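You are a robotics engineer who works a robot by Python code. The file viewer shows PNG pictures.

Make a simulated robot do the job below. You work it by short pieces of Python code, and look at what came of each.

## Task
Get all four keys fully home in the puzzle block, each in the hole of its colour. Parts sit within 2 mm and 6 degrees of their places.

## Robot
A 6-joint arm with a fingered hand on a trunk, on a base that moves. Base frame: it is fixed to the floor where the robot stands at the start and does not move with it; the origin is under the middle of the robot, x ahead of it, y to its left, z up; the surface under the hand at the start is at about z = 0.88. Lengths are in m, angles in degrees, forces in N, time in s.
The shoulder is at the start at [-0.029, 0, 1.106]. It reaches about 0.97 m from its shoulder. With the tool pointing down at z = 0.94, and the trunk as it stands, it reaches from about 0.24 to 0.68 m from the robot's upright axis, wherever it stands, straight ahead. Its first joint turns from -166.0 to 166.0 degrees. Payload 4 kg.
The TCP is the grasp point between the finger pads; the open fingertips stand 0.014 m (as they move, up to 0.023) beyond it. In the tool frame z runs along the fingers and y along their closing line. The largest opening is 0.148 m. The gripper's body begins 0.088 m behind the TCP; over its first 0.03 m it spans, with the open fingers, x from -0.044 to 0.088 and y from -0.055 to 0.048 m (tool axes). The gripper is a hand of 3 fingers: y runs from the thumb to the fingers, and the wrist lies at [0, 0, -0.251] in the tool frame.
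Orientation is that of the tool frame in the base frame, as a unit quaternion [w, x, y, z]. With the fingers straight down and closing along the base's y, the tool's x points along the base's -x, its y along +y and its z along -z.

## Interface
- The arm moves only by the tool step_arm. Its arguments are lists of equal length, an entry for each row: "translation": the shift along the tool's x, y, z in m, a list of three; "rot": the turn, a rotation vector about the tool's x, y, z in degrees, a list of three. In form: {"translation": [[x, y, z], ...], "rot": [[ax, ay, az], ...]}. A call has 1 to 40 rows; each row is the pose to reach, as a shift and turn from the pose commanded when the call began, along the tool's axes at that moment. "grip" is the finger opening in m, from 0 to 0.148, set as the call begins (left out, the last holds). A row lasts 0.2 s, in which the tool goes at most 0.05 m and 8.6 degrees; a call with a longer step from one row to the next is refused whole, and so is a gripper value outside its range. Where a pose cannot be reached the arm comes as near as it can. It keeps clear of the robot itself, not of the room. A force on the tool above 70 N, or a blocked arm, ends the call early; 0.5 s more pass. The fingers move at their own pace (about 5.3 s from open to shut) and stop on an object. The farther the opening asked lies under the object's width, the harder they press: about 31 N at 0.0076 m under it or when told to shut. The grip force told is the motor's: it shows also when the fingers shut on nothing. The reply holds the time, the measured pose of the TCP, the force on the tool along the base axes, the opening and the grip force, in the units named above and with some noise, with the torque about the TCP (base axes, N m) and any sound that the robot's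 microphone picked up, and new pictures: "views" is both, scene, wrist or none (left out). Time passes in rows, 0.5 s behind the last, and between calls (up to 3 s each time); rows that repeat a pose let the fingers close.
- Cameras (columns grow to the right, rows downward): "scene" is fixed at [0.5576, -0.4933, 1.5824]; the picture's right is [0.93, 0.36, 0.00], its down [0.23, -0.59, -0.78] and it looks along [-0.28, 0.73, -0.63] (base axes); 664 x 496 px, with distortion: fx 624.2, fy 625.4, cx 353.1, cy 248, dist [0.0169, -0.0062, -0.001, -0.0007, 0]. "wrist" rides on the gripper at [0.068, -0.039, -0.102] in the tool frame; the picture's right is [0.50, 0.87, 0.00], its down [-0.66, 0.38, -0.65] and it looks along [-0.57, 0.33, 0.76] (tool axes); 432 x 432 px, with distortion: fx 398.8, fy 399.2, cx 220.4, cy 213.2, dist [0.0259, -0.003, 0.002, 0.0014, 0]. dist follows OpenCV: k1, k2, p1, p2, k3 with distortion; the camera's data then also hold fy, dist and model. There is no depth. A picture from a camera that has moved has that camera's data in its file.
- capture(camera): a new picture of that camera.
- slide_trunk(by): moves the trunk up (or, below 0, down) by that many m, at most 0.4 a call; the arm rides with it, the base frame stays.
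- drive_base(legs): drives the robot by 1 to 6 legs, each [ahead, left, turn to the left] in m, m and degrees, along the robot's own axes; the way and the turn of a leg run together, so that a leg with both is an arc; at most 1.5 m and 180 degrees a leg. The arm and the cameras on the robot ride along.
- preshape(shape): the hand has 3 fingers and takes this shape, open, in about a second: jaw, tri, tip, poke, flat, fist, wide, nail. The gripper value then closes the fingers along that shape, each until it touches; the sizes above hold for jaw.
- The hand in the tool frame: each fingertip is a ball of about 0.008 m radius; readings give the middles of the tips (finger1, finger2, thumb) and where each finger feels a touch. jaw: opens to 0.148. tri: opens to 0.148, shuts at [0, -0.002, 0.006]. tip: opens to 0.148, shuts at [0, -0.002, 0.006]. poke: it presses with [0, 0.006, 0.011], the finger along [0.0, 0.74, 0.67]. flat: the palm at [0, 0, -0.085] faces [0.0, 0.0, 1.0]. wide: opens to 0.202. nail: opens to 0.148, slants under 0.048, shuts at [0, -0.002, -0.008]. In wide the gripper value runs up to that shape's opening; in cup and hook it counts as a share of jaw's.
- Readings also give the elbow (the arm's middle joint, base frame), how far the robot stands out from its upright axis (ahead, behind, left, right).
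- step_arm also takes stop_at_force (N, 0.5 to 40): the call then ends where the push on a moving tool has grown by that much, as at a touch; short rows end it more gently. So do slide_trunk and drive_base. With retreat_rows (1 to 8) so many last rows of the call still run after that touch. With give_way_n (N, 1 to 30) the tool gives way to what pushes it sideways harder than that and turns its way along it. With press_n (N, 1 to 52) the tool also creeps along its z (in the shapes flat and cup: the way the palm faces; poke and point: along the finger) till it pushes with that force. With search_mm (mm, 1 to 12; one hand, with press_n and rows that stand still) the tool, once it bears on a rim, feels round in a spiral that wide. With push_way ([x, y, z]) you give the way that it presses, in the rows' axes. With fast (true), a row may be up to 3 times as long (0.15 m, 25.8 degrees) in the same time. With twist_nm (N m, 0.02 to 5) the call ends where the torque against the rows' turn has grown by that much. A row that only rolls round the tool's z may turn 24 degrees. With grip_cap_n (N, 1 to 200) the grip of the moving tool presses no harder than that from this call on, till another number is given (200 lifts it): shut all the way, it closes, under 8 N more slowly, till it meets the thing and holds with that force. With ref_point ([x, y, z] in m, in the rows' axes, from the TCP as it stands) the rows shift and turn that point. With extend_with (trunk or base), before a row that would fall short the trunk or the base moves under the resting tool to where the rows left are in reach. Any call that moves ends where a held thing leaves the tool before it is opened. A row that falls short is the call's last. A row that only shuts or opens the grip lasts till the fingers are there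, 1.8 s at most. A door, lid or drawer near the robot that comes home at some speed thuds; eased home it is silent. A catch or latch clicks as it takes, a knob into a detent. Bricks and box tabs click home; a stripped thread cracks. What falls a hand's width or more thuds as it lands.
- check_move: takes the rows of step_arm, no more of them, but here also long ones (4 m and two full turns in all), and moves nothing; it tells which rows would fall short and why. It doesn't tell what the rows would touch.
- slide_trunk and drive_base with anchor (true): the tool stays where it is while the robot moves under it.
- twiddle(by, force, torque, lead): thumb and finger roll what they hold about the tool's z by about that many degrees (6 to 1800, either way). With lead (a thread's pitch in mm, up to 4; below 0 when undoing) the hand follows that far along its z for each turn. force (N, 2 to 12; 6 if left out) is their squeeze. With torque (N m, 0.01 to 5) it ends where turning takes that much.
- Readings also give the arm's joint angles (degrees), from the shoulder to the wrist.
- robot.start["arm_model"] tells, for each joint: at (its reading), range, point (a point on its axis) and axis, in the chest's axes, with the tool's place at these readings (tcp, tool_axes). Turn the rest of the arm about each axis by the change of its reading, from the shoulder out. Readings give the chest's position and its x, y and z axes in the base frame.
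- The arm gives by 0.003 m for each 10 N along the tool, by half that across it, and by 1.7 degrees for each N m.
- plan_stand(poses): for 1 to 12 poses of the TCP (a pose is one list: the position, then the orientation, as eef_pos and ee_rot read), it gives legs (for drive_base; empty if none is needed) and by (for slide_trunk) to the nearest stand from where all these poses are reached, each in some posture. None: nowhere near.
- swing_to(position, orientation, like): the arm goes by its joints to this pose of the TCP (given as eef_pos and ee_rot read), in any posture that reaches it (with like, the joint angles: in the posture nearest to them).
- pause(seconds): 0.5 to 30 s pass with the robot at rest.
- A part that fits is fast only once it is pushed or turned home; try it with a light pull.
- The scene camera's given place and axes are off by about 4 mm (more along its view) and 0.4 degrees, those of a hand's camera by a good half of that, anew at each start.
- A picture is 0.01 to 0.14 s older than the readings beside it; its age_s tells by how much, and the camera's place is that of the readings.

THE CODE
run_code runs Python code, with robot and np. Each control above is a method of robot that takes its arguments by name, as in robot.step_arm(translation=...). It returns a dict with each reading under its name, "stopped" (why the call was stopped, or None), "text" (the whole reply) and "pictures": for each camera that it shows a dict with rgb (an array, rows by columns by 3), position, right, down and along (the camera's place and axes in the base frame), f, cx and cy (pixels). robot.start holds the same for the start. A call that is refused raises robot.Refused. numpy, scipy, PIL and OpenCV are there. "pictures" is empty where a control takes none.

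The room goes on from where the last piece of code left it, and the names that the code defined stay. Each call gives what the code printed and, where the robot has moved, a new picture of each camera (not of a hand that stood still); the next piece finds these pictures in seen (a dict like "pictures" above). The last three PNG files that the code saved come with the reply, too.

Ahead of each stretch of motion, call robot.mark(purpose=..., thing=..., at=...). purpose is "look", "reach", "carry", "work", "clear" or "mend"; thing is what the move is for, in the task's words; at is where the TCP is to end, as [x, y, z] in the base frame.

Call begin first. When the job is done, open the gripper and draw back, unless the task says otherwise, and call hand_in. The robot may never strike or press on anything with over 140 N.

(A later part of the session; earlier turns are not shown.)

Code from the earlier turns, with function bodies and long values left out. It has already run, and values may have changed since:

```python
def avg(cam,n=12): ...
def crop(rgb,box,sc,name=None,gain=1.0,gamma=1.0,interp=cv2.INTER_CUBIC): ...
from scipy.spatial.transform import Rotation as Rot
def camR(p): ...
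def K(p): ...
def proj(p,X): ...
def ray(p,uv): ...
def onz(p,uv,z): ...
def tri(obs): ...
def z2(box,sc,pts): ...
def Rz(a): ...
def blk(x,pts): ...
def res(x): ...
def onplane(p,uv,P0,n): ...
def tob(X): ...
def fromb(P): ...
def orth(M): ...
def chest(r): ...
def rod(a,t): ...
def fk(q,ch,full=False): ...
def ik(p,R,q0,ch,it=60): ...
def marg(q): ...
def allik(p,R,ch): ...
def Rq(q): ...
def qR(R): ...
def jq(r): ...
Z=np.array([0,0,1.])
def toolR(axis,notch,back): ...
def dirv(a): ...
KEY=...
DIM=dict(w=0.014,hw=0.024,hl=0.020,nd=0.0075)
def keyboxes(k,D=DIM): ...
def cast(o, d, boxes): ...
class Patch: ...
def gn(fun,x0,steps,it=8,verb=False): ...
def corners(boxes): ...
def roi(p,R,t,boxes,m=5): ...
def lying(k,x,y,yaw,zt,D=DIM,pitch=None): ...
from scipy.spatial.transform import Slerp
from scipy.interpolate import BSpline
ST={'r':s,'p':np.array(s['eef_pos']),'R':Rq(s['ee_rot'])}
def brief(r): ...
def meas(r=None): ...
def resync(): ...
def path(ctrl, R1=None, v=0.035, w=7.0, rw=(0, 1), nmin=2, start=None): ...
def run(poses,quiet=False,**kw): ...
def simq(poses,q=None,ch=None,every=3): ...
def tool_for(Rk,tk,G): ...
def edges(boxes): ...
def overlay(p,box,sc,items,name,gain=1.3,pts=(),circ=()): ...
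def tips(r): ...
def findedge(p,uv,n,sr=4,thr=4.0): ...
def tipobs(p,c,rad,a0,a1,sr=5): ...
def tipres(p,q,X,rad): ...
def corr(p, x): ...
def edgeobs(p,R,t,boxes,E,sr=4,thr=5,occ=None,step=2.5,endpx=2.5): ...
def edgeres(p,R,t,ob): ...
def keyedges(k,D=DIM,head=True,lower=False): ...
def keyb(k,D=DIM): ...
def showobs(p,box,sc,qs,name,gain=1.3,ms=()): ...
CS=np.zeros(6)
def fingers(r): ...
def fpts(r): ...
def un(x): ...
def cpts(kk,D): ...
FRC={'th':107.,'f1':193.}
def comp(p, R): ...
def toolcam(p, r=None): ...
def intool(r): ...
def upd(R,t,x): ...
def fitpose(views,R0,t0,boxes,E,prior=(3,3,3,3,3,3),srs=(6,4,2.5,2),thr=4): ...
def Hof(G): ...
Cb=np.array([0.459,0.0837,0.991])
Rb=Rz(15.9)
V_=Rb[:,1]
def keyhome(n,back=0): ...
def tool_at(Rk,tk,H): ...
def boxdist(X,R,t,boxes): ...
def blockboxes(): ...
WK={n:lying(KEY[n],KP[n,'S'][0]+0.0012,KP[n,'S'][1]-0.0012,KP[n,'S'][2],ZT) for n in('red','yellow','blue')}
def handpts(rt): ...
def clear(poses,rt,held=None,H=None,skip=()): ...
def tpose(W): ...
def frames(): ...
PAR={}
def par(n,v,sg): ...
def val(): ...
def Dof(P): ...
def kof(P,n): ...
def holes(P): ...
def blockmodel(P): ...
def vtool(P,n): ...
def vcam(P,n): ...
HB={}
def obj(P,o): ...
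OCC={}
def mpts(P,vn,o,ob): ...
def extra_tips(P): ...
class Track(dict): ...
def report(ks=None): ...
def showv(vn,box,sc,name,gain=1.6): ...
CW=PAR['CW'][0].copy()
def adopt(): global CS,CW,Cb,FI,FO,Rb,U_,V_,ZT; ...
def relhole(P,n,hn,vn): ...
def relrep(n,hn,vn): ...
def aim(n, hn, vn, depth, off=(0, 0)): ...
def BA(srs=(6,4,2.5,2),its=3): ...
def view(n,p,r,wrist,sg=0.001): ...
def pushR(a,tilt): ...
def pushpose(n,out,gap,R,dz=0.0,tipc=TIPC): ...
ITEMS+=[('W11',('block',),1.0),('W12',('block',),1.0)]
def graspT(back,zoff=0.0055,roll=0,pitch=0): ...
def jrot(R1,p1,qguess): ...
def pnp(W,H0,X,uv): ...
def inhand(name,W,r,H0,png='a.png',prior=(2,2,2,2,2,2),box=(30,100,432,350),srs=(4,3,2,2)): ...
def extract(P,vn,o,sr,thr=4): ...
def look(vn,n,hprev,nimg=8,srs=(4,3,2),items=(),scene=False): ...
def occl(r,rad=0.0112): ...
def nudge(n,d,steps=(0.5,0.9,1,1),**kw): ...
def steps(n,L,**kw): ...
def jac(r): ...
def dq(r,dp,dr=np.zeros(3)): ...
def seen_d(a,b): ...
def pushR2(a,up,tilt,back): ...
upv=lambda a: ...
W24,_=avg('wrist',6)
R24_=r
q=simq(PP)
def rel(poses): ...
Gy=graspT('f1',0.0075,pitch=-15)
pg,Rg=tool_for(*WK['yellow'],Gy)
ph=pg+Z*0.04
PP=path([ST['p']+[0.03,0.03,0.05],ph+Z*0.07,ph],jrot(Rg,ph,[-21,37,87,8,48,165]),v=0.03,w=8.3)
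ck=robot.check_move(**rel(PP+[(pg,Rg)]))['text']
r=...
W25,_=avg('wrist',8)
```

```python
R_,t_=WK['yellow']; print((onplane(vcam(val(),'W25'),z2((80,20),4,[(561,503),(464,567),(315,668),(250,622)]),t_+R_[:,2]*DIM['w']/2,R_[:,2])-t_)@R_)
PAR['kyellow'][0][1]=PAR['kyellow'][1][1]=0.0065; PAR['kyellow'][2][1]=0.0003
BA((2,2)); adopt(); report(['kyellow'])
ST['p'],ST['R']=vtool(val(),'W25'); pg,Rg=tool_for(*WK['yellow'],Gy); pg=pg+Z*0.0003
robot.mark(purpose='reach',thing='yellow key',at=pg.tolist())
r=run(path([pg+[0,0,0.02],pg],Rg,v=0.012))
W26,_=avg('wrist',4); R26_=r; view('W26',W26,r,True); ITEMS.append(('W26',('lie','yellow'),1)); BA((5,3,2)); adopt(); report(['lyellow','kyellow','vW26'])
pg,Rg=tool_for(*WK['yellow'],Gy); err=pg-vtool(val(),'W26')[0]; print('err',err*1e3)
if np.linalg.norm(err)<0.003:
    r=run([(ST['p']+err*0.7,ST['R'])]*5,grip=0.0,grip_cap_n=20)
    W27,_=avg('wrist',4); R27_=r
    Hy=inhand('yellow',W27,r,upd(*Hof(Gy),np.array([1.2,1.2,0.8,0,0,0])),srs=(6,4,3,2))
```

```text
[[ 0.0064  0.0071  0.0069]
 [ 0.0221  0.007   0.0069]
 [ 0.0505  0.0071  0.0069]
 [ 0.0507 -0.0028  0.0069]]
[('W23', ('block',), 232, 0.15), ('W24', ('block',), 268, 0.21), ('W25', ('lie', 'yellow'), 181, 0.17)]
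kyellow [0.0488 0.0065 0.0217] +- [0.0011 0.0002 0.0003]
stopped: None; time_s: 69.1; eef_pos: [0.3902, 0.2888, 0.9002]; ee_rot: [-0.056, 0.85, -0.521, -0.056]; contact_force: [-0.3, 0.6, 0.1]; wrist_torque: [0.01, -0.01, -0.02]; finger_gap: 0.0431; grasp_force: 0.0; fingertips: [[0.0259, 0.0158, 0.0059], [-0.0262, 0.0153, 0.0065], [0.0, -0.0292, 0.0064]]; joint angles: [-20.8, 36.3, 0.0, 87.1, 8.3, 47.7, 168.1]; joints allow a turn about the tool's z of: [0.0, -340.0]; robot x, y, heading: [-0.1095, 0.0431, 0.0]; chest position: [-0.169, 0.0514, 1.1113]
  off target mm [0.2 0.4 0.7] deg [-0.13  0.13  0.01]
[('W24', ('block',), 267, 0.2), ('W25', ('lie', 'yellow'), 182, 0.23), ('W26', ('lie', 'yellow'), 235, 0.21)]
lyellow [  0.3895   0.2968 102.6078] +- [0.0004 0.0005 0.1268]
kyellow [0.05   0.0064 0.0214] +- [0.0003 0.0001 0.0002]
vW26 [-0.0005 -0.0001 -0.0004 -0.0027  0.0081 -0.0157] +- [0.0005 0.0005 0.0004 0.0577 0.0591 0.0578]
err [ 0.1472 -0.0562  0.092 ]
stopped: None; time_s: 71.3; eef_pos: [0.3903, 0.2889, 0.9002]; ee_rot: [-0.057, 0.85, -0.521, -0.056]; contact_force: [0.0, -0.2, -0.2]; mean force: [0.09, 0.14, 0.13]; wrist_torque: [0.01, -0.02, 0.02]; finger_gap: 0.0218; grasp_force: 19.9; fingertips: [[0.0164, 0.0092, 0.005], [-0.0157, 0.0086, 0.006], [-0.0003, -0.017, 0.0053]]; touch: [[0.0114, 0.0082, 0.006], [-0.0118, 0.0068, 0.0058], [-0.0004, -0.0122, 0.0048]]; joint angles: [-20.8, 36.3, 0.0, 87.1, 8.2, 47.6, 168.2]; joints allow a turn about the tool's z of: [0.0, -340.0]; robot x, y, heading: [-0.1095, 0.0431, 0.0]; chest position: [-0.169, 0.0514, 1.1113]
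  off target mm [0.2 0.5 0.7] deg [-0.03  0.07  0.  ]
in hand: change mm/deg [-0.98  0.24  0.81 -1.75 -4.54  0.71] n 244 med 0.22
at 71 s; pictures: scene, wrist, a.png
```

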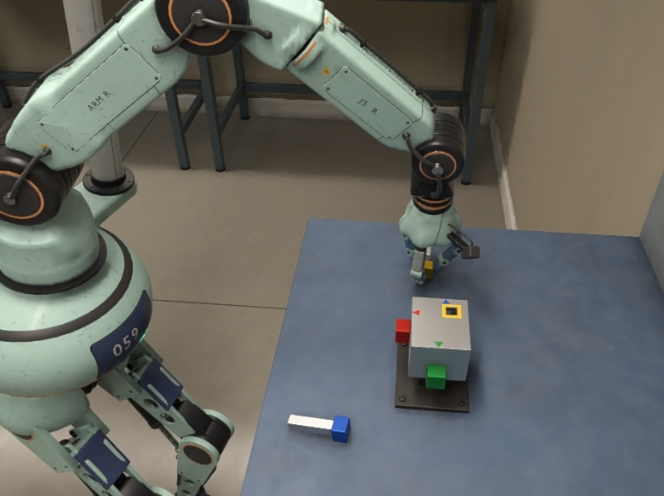

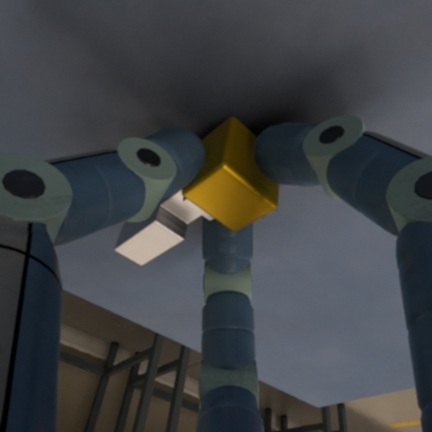

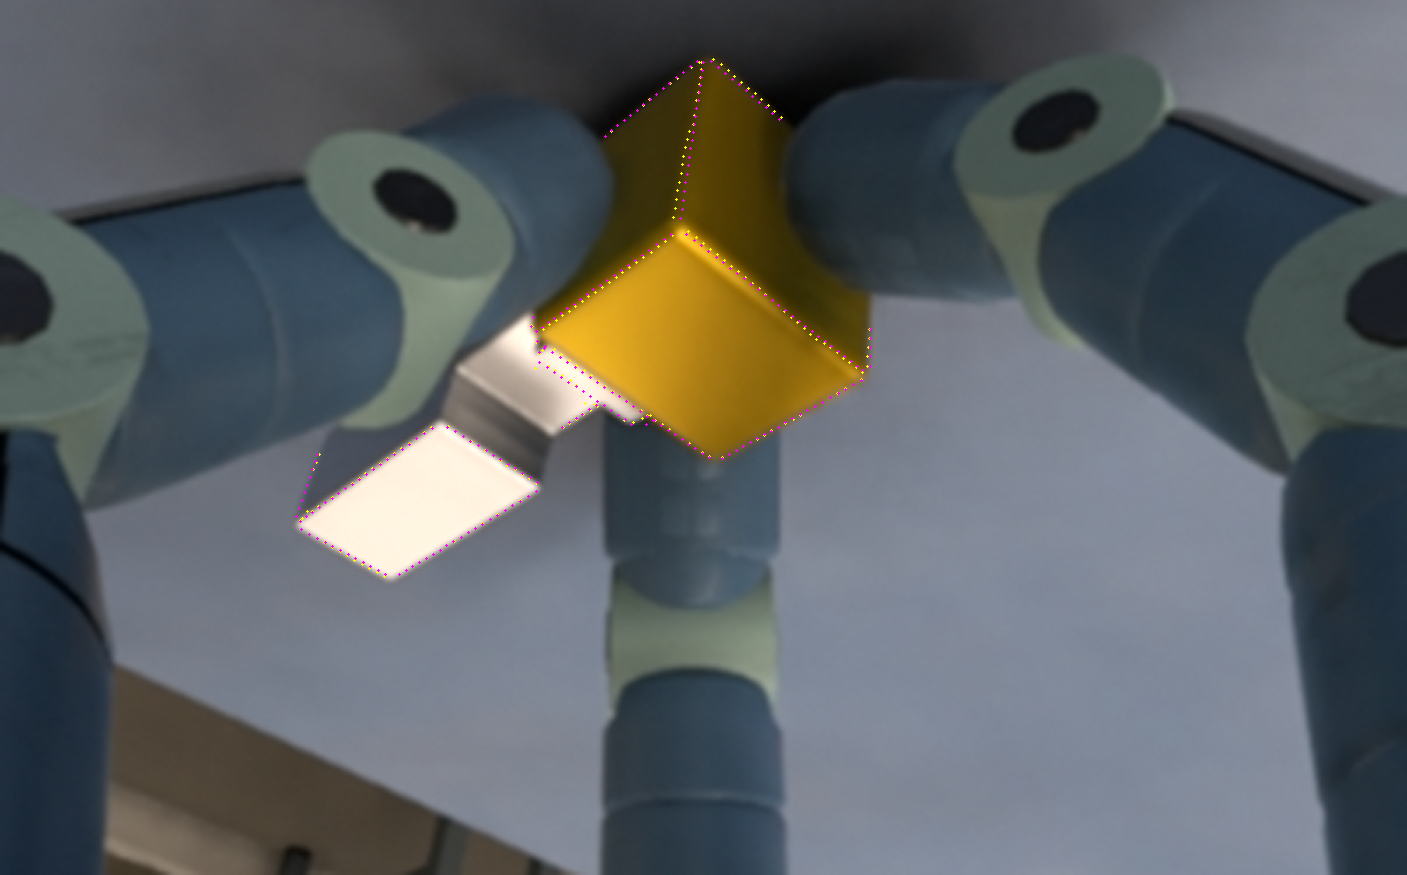

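```python
ST['p'],ST['R']=vtool(val(),'W26'); CH=chest(ST['r'])
pe,Re=tool_at(*keyhome('yellow',KEY['yellow']['L']+0.012),Hy); eb=tob(pe); print(tob(ST['p']),eb)
for d in(0.008,0.012,0.015):
    for rt in(0.018,0.026): clear([tool_at(*keyhome('yellow',KEY['yellow']['L']-d),Hy)],rt,skip=('yellow',))
def jpath(ctrl,R1,qguess,v=0.025,w=7.0,rw=(0.1,0.92)):
    ch=chest(ST['r']); q0,_=ik(ST['p'],ST['R'],jq(ST['r']),ch); q1,e=ik(ctrl[-1],R1,qguess,ch); print('joints',q0.round(),q1.round(),e)
    P=np.array([ST['p']]+list(ctrl)); k=min(3,len(P)-1); sp=BSpline(np.r_[[0]*k,np.linspace(0,1,len(P)-k+1),[1]*k],P,k)
    us=np.linspace(0,1,121); Rs=[]; q=q0.copy()
    for u in us:
        a=np.clip((u-rw[0])/(rw[1]-rw[0]),0,1); a=0.5*a+0.5*a*a*(3-2*a); q[3:]=(q0+(q1-q0)*a)[3:]
        for it in range(6):
            pp,RR,pts,axs=fk(q,ch,True); q[:3]+=np.degrees(np.linalg.solve(np.cross(axs,pp-pts).T[:,:3],sp(u)-pp))
        Rs.append(fk(q,ch)[1])
    sl=Slerp(us,Rot.from_matrix(np.array(Rs)))
    return path(ctrl,lambda a:sl(a).as_matrix(),v=v,w=w)
PP=jpath([ST['p']+Z*0.10,fromb([0.0,0.13,0.09])[0],pe+Z*0.045,pe],Re,[1,19,131,-20,-55,85])
print(len(PP)); simq(PP,every=1); clear(PP,0.018,'yellow',Hy); clear(PP[2:-3],0.018,'yellow',Hy); print(robot.check_move(**rel(PP))['text'])
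```

```text
[-0.0126  0.2157 -0.0901] [0.009  0.0223 0.0708]
clearance mm,row,pt {'hand-block': (12.8, 0, 59), 'hand-red': (39.4, 0, 59), 'hand-green': (54.2, 0, 52)}
clearance mm,row,pt {'hand-block': (10.6, 0, 58), 'hand-red': (37.8, 0, 59), 'hand-green': (50.7, 0, 50)}
clearance mm,row,pt {'hand-block': (8.8, 0, 59), 'hand-red': (35.6, 0, 59), 'hand-green': (50.2, 0, 52)}
clearance mm,row,pt {'hand-block': (6.7, 0, 58), 'hand-red': (34.0, 0, 59), 'hand-green': (46.7, 0, 50)}
clearance mm,row,pt {'hand-block': (5.9, 0, 59), 'hand-red': (32.7, 0, 59), 'hand-green': (47.3, 0, 52)}
clearance mm,row,pt {'hand-block': (3.7, 0, 58), 'hand-red': (31.3, 0, 59), 'hand-green': (43.7, 0, 50)}
joints [-21.  37.  87.   8.  48. 168.] [  1.  20. 132. -17. -61.  82.] 5.83846143259668e-06
24
0 [0.39  0.288 0.907] [-21.  35.  87.   8.  48. 168.] dq 1 e 0.0
1 [0.39  0.288 0.923] [-21.  33.  88.   8.  48. 168.] dq 2 e 0.0
2 [0.392 0.285 0.947] [-20.  30.  90.   8.  48. 168.] dq 3 e 0.0
3 [0.394 0.28  0.969] [-20.  27.  92.   8.  45. 166.] dq 4 e 0.0
4 [0.396 0.274 0.987] [-20.  23.  96.   7.  41. 162.] dq 4 e 0.0
5 [0.399 0.268 1.002] [-20.  20.  99.   6.  36. 158.] dq 5 e 0.0
6 [0.402 0.26  1.015] [-20.  17. 103.   4.  31. 155.] dq 5 e 0.0
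7 [0.406 0.252 1.025] [-19.  15. 106.   3.  26. 150.] dq 5 e 0.0
8 [0.409 0.244 1.035] [-19.  12. 109.   2.  20. 146.] dq 5 e 0.0
9 [0.413 0.235 1.043] [-18.  11. 112.   1.  15. 142.] dq 5 e 0.0
10 [0.416 0.227 1.05 ] [-17.   9. 115.  -1.   9. 137.] dq 6 e 0.0
11 [0.42  0.218 1.057] [-17.   8. 118.  -2.   4. 133.] dq 6 e 0.0
12 [0.424 0.208 1.063] [-16.   7. 121.  -3.  -2. 128.] dq 6 e 0.0
13 [0.428 0.199 1.069] [-14.   7. 123.  -4.  -8. 124.] dq 6 e 0.0
14 [0.432 0.189 1.074] [-13.   6. 125.  -6. -14. 119.] dq 6 e 0.0
15 [0.436 0.179 1.079] [-11.   6. 127.  -7. -20. 114.] dq 6 e 0.0
16 [0.44  0.168 1.083] [-10.   7. 129.  -9. -26. 109.] dq 6 e 0.0
17 [0.444 0.158 1.086] [ -8.   8. 130. -10. -32. 104.] dq 6 e 0.0
18 [0.448 0.147 1.089] [ -6.   9. 131. -11. -39.  99.] dq 6 e 0.0
19 [0.452 0.136 1.09 ] [ -4.  11. 132. -13. -45.  94.] dq 6 e 0.0
20 [0.456 0.125 1.088] [ -2.  13. 132. -15. -52.  89.] dq 7 e 0.0
21 [0.461 0.114 1.081] [ -0.  17. 132. -16. -59.  83.] dq 7 e 0.0
22 [0.463 0.109 1.068] [  0.  19. 132. -17. -61.  82.] dq 2 e 0.0
23 [0.463 0.108 1.06 ] [  1.  20. 132. -17. -61.  82.] dq 1 e 0.0
margin 4.273383195175711
clearance mm,row,pt {'hand-table': (11.2, 0, 0), 'key-table': (9.1, 0, 6), 'key-block': (12.0, 23, 28), 'hand-block': (32.8, 23, 59), 'key-red': (41.9, 23, 31), 'key-green': (49.0, 23, 29), 'hand-red': (58.9, 23, 59)}
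clearance mm,row,pt {'hand-table': (50.9, 0, 0), 'key-table': (48.6, 0, 6), 'key-block': (39.2, 18, 30), 'hand-block': (59.8, 18, 59)}
every row is in reach
fingertips at the last pose, as now bent (base frame): [[0.47, 0.105, 1.078], [0.468, 0.097, 1.047], [0.461, 0.125, 1.057]]
at 71 s; pictures: scene, wrist
```

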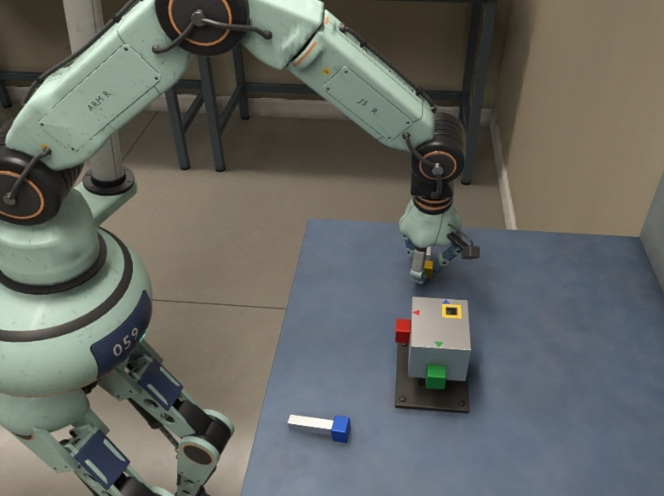

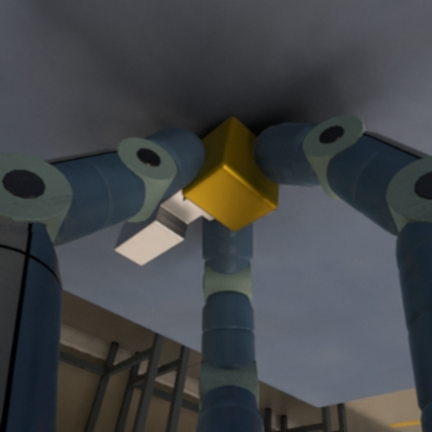

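```python
robot.mark(purpose='carry',thing='yellow key',at=pe.tolist())
r=run(PP)
W28,_=avg('wrist',8); S28,_=avg('scene',6); R28_=r
Hy=inhand('yellow',W28,r,Hy,png=None,srs=(6,4,3,2)); pt,Rt=tpose(W28)
it=[(Rb,Cb,blockboxes(),frames()),(Rt@Hy[0],pt+Rt@Hy[1],keyboxes(KEY['yellow']),[])]
overlay(corr(W28,CW),(0,100,300,400),3.5,it,'a.png',gain=1.2)
overlay(corr(S28,CS),(390,230,500,350),8,it,'b.png',gain=1.1)
```

```text
stopped: None; time_s: 77.5; eef_pos: [0.4605, 0.1089, 1.0611]; ee_rot: [0.002, 0.746, 0.182, 0.641]; contact_force: [-1.0, 0.6, -0.3]; wrist_torque: [-0.01, 0.01, 0.0]; finger_gap: 0.022; grasp_force: 19.9; fingertips: [[0.0159, 0.0098, 0.0048], [-0.015, 0.009, 0.0054], [-0.0003, -0.017, 0.0053]]; touch: [[0.0111, 0.0086, 0.0057], [-0.0123, 0.0082, 0.0051], [-0.0016, -0.0126, 0.0047]]; joint angles: [-0.1, 19.3, 0.0, 132.7, -15.1, -61.0, 81.3]; joints allow a turn about the tool's z of: [90.0, -250.0]; robot x, y, heading: [-0.1095, 0.0431, 0.0]; chest position: [-0.169, 0.0514, 1.1113]
  off target mm [-2.4  0.9  1.1] deg [-0.13 -0.21 -0.5 ]
in hand: change mm/deg [-0.43  0.23  0.59  2.14 -0.37 -0.01] n 234 med 0.36
at 77 s; pictures: scene, wrist, a.png, b.png
```

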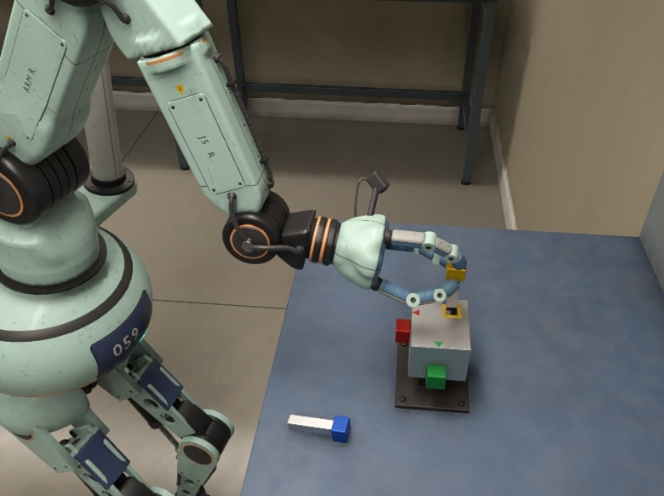

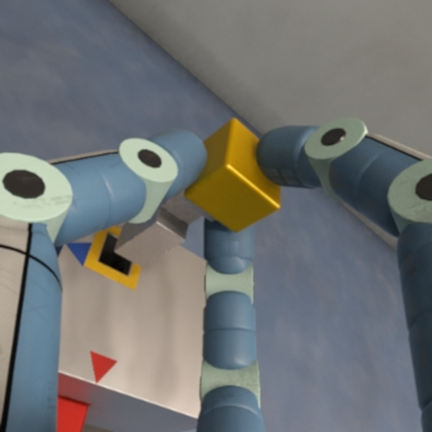

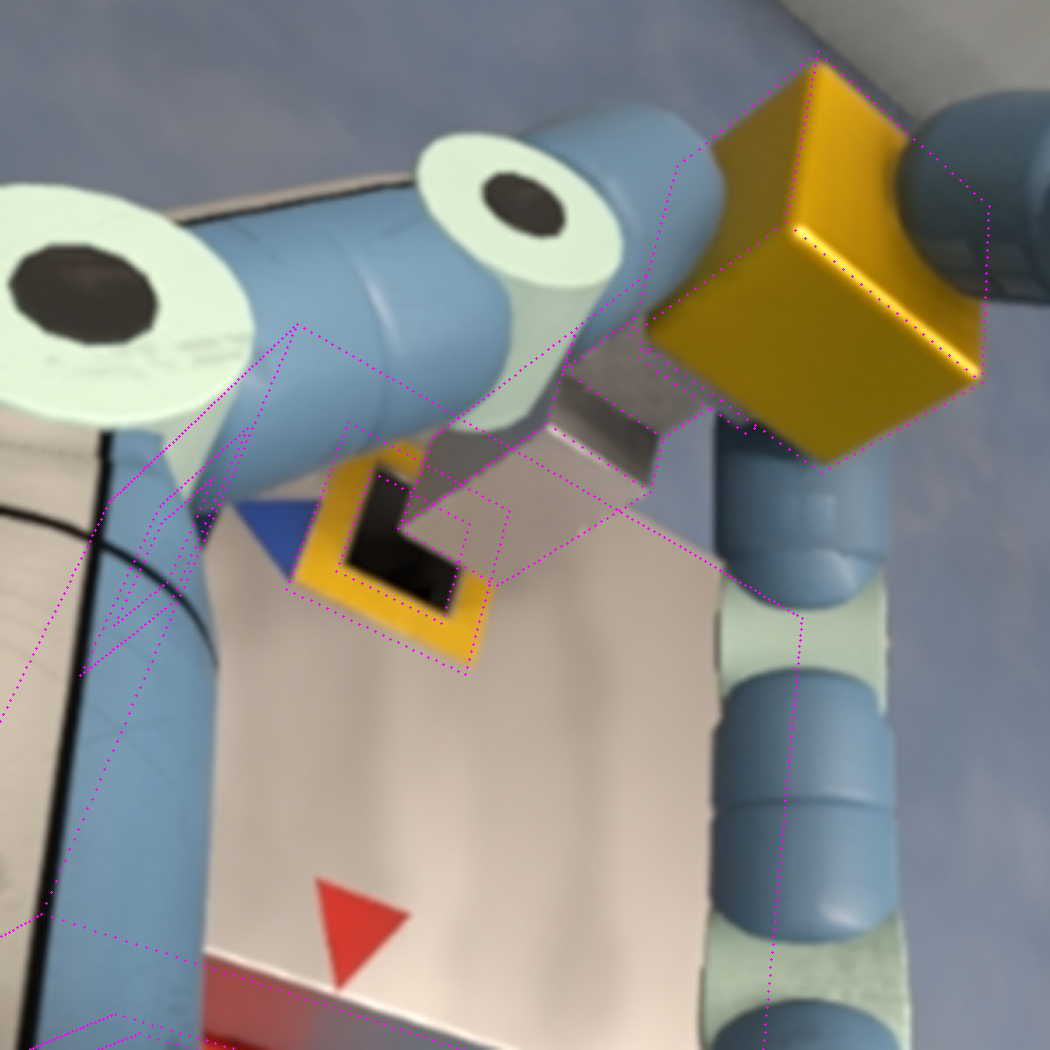

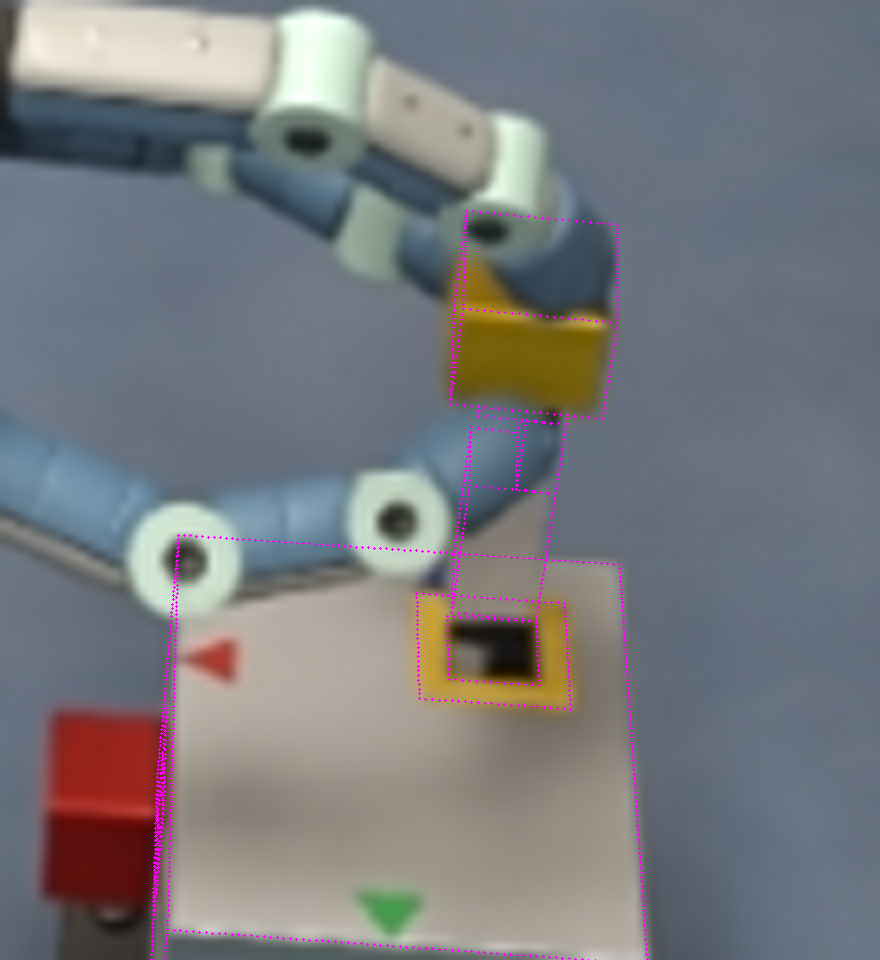

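```python
_extract2=extract
def extract(P,vn,o,sr,thr=4):
    ob=_extract2(P,vn,o,sr,3 if o[0]=='hand' else thr)
    if o[0]!='block' and len(ob[0]):
        R,t,bx,E=obj(P,o); oo=(vcam(P,vn)['position']-t)@R; c=bx[0].mean(0); drop=[]
        for i,(a,b) in enumerate(E):
            if max(a[0],b[0])<0:
                vis=[(oo[j]-a[j])*np.sign(a[j]-c[j])>0 for j in range(3) if abs(a[j]-b[j])<1e-9]
                if all(vis): drop.append(i)
        m=~np.isin(ob[0],drop); ob=tuple(a[m] for a in ob)
    return ob
W28=look('W28','yellow',Hy,scene=True,srs=(4,3,2,2)); report(['hy','kyellow','D','F'])
for n,i in(('green','6'),('green','9'),('green','10'),('red','19'),('red','20'),('red','21')): relrep(n,'H'+i,'W'+i)
showv('W28',(50,110,300,432),3.5,'a.png',1.2); showv('S28',(430,250,480,325),12,'b.png',1.2)
```

```text
in hand: change mm/deg [ 0.    0.01 -0.    0.04 -0.    0.01] n 233 med 0.35
[('W28', ('block',), 90, 0.12), ('W28', ('hand', 'yellow'), 146, 0.2), ('S28', ('hand', 'yellow'), 17, 0.23)]
B [ 0.4604  0.0841  0.9892 15.6176] +- [0.0003 0.0003 0.0003 0.0614]
vW28 [-0.0007 -0.0002 -0.0006  0.001  -0.0117  0.0125] +- [0.0004 0.0004 0.0005 0.0591 0.0559 0.0559]
tip in hole frame (depth,side,notch side) mm, angles [-13.66  -0.62   2.39   2.04  -0.56  -0.51] +- [0.35 0.19 0.25 0.46 0.23 0.21]
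tool [ 7.5013 22.9809 72.234 ]
hy [0.0155 0.0219] +- [0.0001 0.0002]
kyellow [0.0502 0.0064 0.0213] +- [0.0002 0.0001 0.0002]
D [0.0138 0.0237 0.0198 0.0076] +- [0.     0.0001 0.0001 0.0001]
F [0.0149 0.0249] +- [0.0001 0.0001]
tip in hole frame (depth,side,notch side) mm, angles [-0.04  1.64  0.46 -1.03 -0.34  0.73] +- [0.14 0.14 0.21 0.31 0.18 0.14]
tip in hole frame (depth,side,notch side) mm, angles [ 0.69 -0.09  0.39 -0.95 -0.53 -0.18] +- [0.34 0.18 0.27 0.31 0.18 0.14]
tip in hole frame (depth,side,notch side) mm, angles [36.85  0.   -0.06 -0.46 -0.14  0.43] +- [0.34 0.52 1.01 0.39 0.57 0.31]
tip in hole frame (depth,side,notch side) mm, angles [ 0.28 -0.12 -0.87  0.67  0.19  0.79] +- [0.26 0.15 0.2  0.35 0.18 0.15]
tip in hole frame (depth,side,notch side) mm, angles [ 0.37 -0.1   0.57  0.68  0.35  0.8 ] +- [0.26 0.15 0.2  0.35 0.18 0.15]
tip in hole frame (depth,side,notch side) mm, angles [27.31  0.32 -0.33  0.74  0.33  0.45] +- [0.26 0.3  0.42 0.48 0.36 0.28]
at 77 s; pictures: a.png, b.png
```

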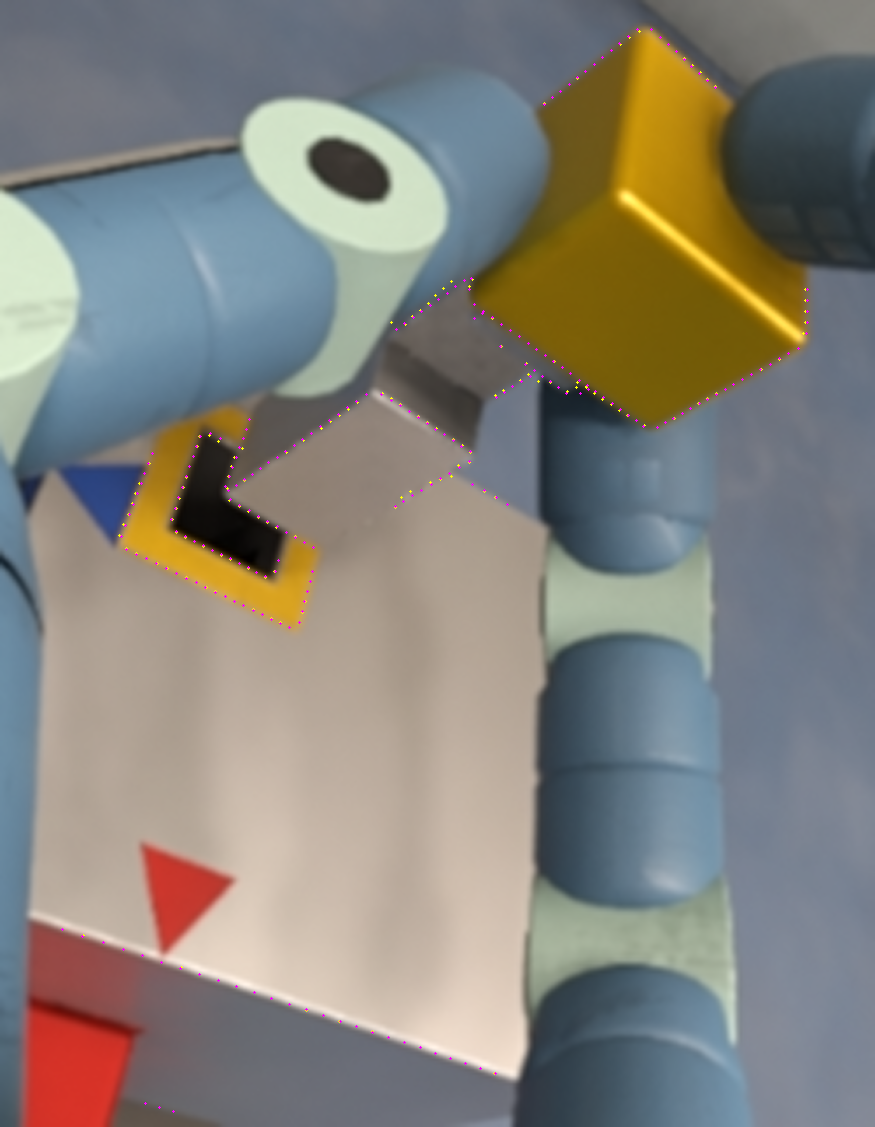

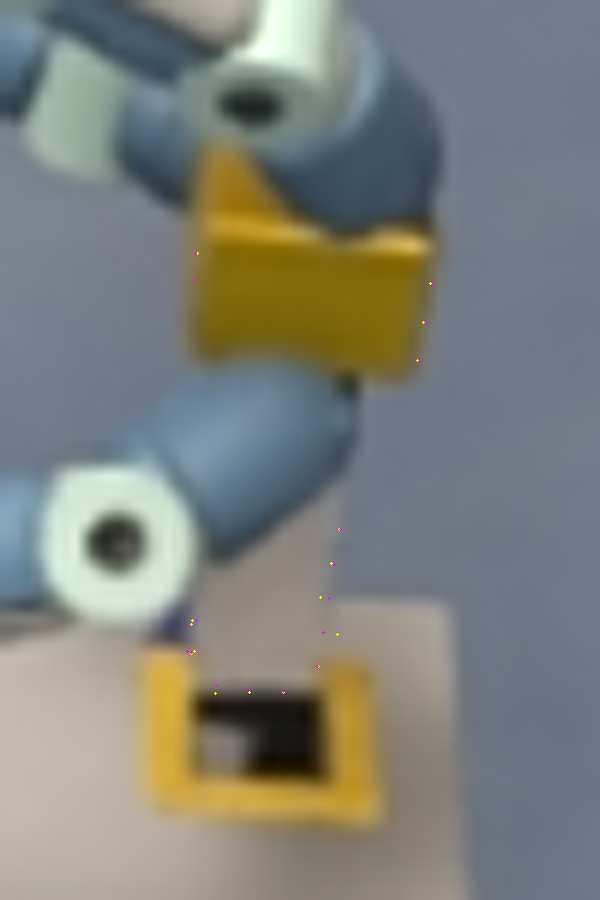

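```python
pe,Re=aim('yellow','H28','W28',-0.002,off=(0,0.0003)); print(tob(pe)*1e3)
robot.mark(purpose='carry',thing='yellow key',at=pe.tolist())
r=run(path([pe+Z*0.006,pe],Re,v=0.005))
W29=look('W29','yellow','H28',scene=True); showv('W29',(80,180,200,300),7,'a.png',1.3); showv('S29',(432,280,476,325),16,'b.png',1.2)
```

```text
[ 9.0022 22.6738 60.5118]
stopped: None; time_s: 78.9; eef_pos: [0.4619, 0.1078, 1.0506]; ee_rot: [-0.009, 0.738, 0.198, 0.645]; contact_force: [-0.7, 0.1, -0.9]; wrist_torque: [0.0, -0.01, 0.02]; finger_gap: 0.0219; grasp_force: 19.8; fingertips: [[0.0149, 0.0106, 0.0054], [-0.015, 0.009, 0.0054], [-0.0003, -0.017, 0.0053]]; touch: [[0.0109, 0.0094, 0.0061], [-0.0122, 0.0085, 0.005], [-0.0007, -0.0112, 0.0042]]; joint angles: [1.3, 21.9, 0.0, 132.0, -18.8, -63.6, 81.6]; joints allow a turn about the tool's z of: [90.0, -250.0]; robot x, y, heading: [-0.1095, 0.0431, 0.0]; chest position: [-0.169, 0.0513, 1.1113]
  off target mm [-1.  -0.6  0.9] deg [0.02 0.16 0.41]
in hand: change mm/deg [-0.07 -0.34  0.31  0.96  0.61  0.43] n 234 med 0.3
[('W29', ('block',), 63, 0.05), ('W29', ('hand', 'yellow'), 147, 0.18), ('S29', ('hand', 'yellow'), 17, 0.16)]
B [ 0.4603  0.0841  0.9893 15.6124] +- [0.0003 0.0002 0.0003 0.0599]
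vW29 [ 0.0008  0.0003 -0.0011  0.0016  0.0001  0.0057] +- [0.0004 0.0004 0.0004 0.0592 0.0594 0.056 ]
tip in hole frame (depth,side,notch side) mm, angles [-2.16 -0.4   0.35 -0.17 -0.14 -0.21] +- [0.36 0.2  0.26 0.44 0.23 0.2 ]
tool [ 9.1844 22.8761 60.7144]
at 79 s; pictures: scene, wrist, a.png, b.png
```

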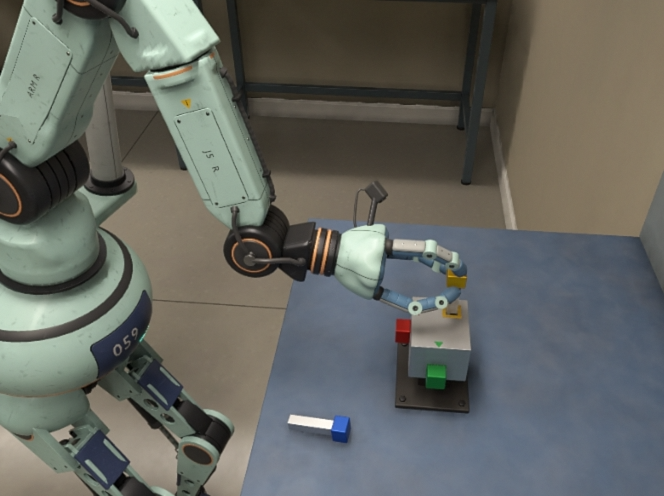

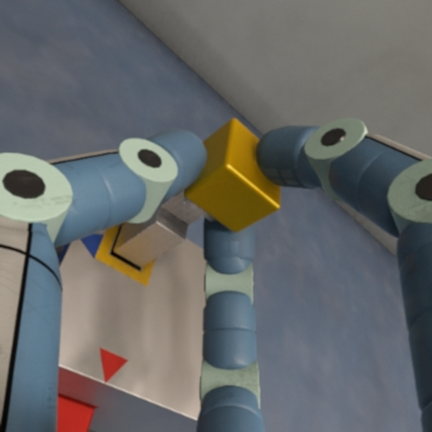

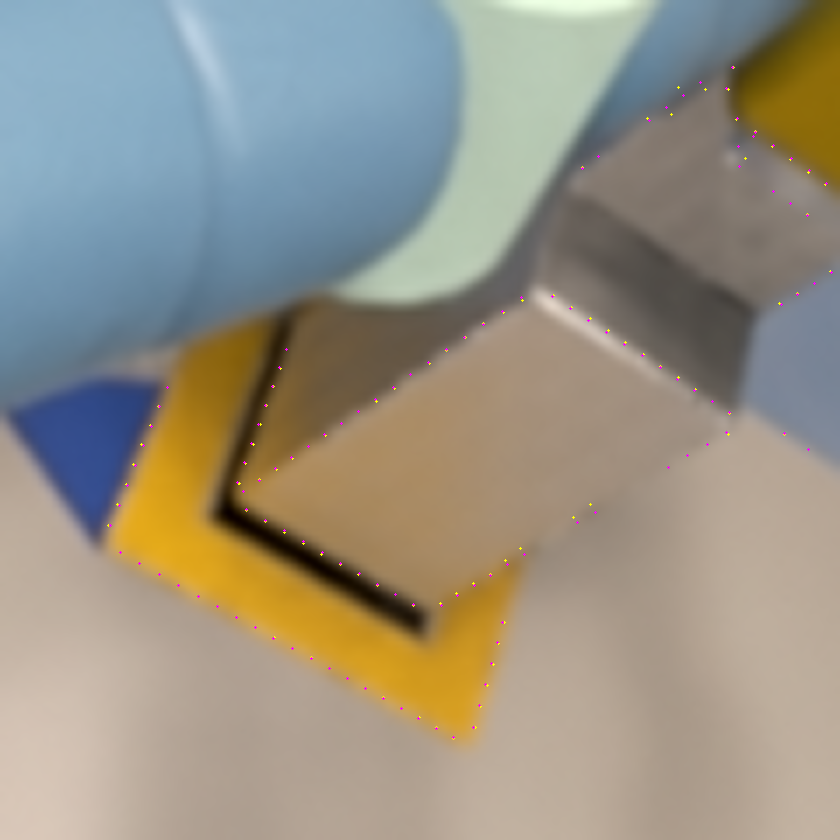

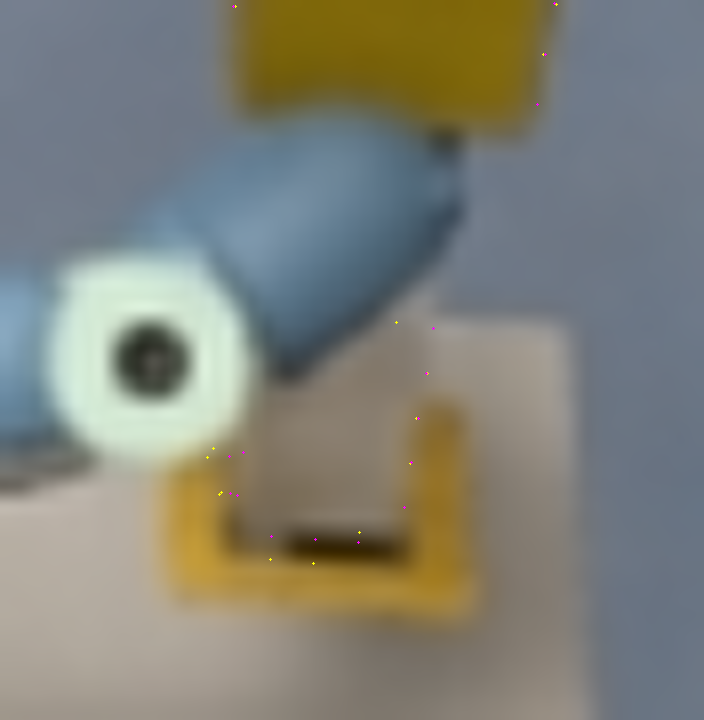

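```python
Hy=upd(*HB['H29'],val()['H29'])
for d in(0.013,0.015): clear([tool_at(*keyhome('yellow',KEY['yellow']['L']-d),Hy)],0.027,skip=('yellow',))
r=steps('yellow',[(0.7,0.15,-0.05),(1.5,0.25,-0.1),(2.4,0.25,-0.1),(3.4,0.25,-0.1),(4.6,0.25,-0.1),(6.5,0.25,-0.1),(9.5,0.25,-0.1),(13,0.25,-0.1),(15.5,0.25,-0.1)],stop_at_force=4)
W30=look('W30','yellow','H29',scene=True); showv('W30',(80,110,300,300),4.5,'a.png',1.3); showv('S30',(400,260,480,335),10,'b.png',1.2)
```

```text
clearance mm,row,pt {'hand-block': (4.5, 0, 59), 'hand-red': (32.8, 0, 59), 'hand-green': (44.7, 0, 51)}
clearance mm,row,pt {'hand-block': (2.5, 0, 59), 'hand-red': (31.0, 0, 59), 'hand-green': (42.7, 0, 50)}
stopped: None; time_s: 81.0; eef_pos: [0.4634, 0.1094, 1.0349]; ee_rot: [-0.008, 0.738, 0.198, 0.645]; contact_force: [-0.3, 0.0, -0.6]; wrist_torque: [0.01, -0.02, -0.01]; finger_gap: 0.0228; grasp_force: 20.1; fingertips: [[0.0158, 0.01, 0.0046], [-0.0154, 0.0098, 0.0054], [-0.0003, -0.017, 0.0053]]; touch: [[0.0111, 0.0091, 0.0057], [-0.0123, 0.0078, 0.0051], [-0.0013, -0.0127, 0.0054]]; joint angles: [1.3, 24.3, 0.0, 131.7, -18.5, -65.7, 80.8]; joints allow a turn about the tool's z of: [90.0, -250.0]; robot x, y, heading: [-0.1095, 0.0431, 0.0]; chest position: [-0.1689, 0.0514, 1.1113]
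  off target mm [0.3 1.2 0.7] deg [-0.07  0.14  0.34]
in hand: change mm/deg [-0.13 -0.11  0.34  1.03  0.51  1.04] n 234 med 0.18
[('W30', ('block',), 109, 0.07), ('W30', ('hand', 'yellow'), 121, 0.14), ('S30', ('hand', 'yellow'), 8, 0.31)]
B [ 0.4603  0.084   0.9892 15.6056] +- [0.0003 0.0002 0.0003 0.0583]
vW30 [ 0.0008  0.0007  0.0004  0.0168 -0.003  -0.0028] +- [0.0003 0.0003 0.0003 0.0565 0.0581 0.0547]
tip in hole frame (depth,side,notch side) mm, angles [13.23  0.07 -0.05  0.18 -0.28  0.31] +- [0.33 0.32 0.39 0.52 0.39 0.33]
tool [ 9.7904 22.9746 45.2157]
at 81 s; pictures: scene, wrist, a.png, b.png
```

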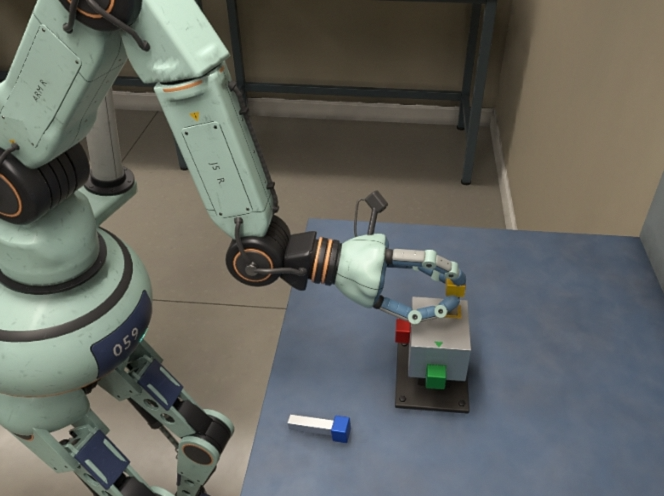

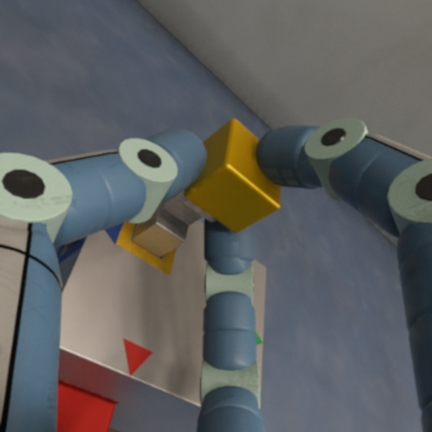

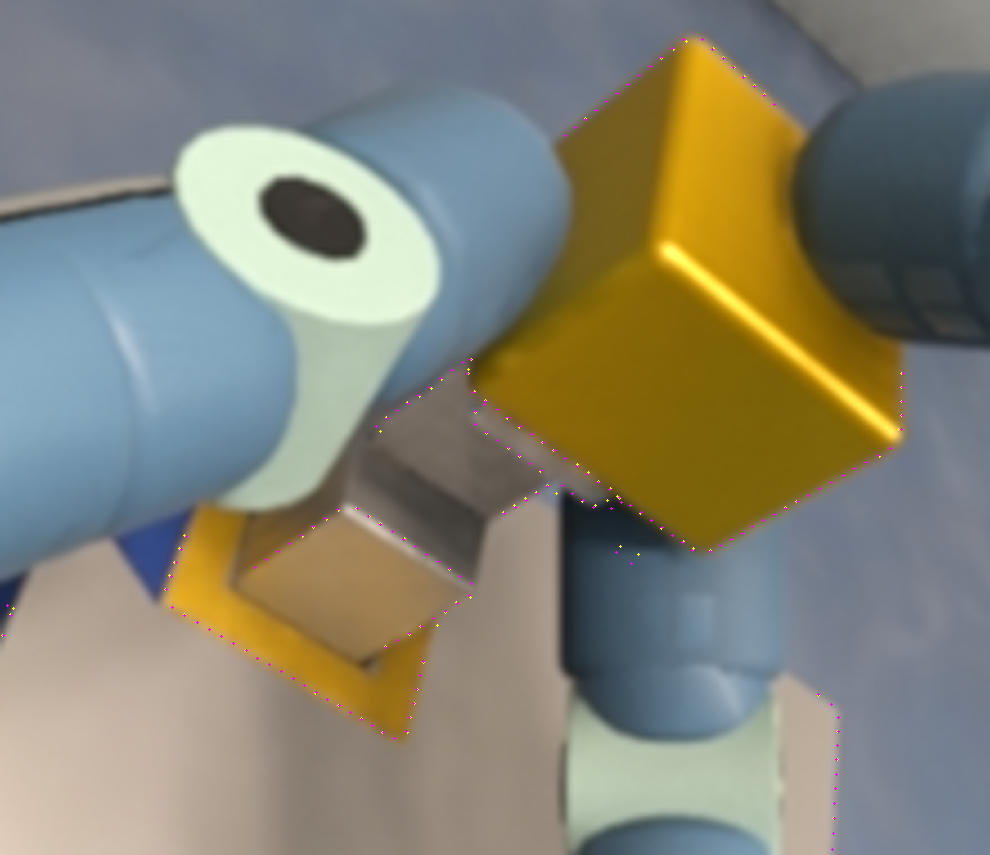

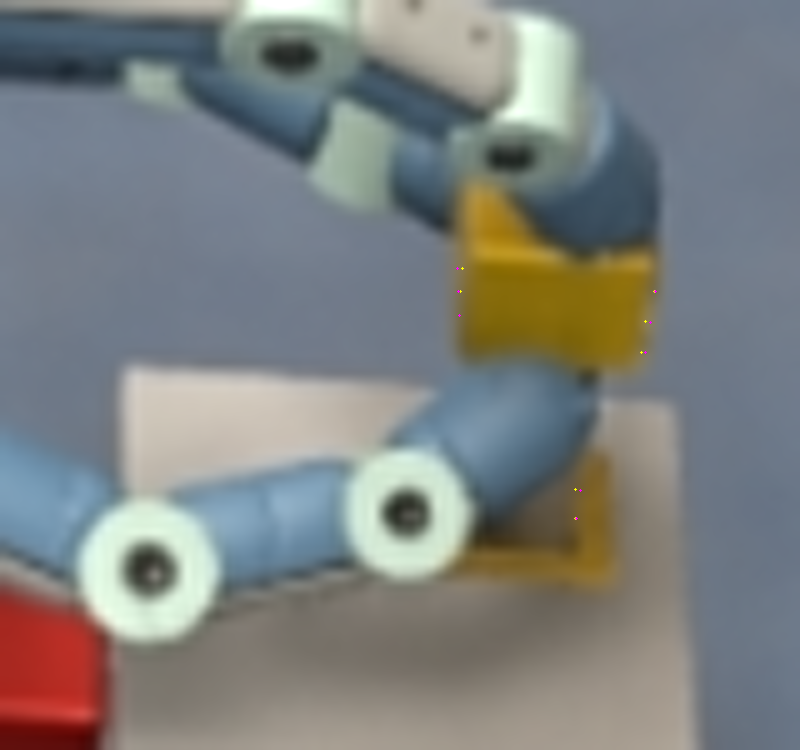

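```python
p0,R0=ST['p'].copy(),ST['R'].copy(); d=-V_*0.004+Z*0.001
robot.mark(purpose='clear',thing='yellow key',at=(p0+d).tolist())
r=run([(p0,R0),(p0+d*0.35,R0),(p0+d*0.7,R0),(p0+d,R0)],grip=0.042); print(r['text'][-200:])
W31,_=avg('wrist',6); S31,_=avg('scene',4); R31_=r
it=[(Rb,Cb,blockboxes(),[]),(*keyhome('yellow',0),keyboxes(KEY['yellow'])[:1],[])]
overlay(corr(W31,CW),(50,100,300,330),4,it,'a.png',gain=1.2)
overlay(corr(S31,CS),(400,260,480,335),10,it,'b.png',gain=1.2)
```

```text
stopped: None; time_s: 82.8; eef_pos: [0.4646, 0.104, 1.0354]; ee_rot: [-0.008, 0.738, 0.198, 0.645]; contact_force: [1.1, 0.2, 0.5]; wrist_torque: [0.0, 0.04, 0.02]; finger_gap: 0.0439; grasp_force: 0.1; fingertips: [[0.0244, 0.0152, 0.0056], [-0.0248, 0.0152, 0.0054], [-0.0003, -0.0291, 0.0056]]; joint angles: [2.0, 24.4, 0.0, 131.4, -19.2, -65.6, 81.2]; joints allow a turn about the tool's z of: [90.0, -250.0]; robot x, y, heading: [-0.1095, 0.0431, 0.0]; chest position: [-0.169, 0.0514, 1.1113]
  off target mm [ 0.4 -0.3  0.2] deg [-0.07  0.14  0.34]
obot x, y, heading: [-0.1095, 0.0431, 0.0]
stands out: [0.598, 0.289, 0.339, 0.26]
chest position: [-0.169, 0.0514, 1.1113]
chest axes: [[0.9889, 0.0, -0.1486], [0.0, 1.0, 0.0], [0.1486, 0.0, 0.9889]]
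at 83 s; pictures: scene, wrist, a.png, b.png
```

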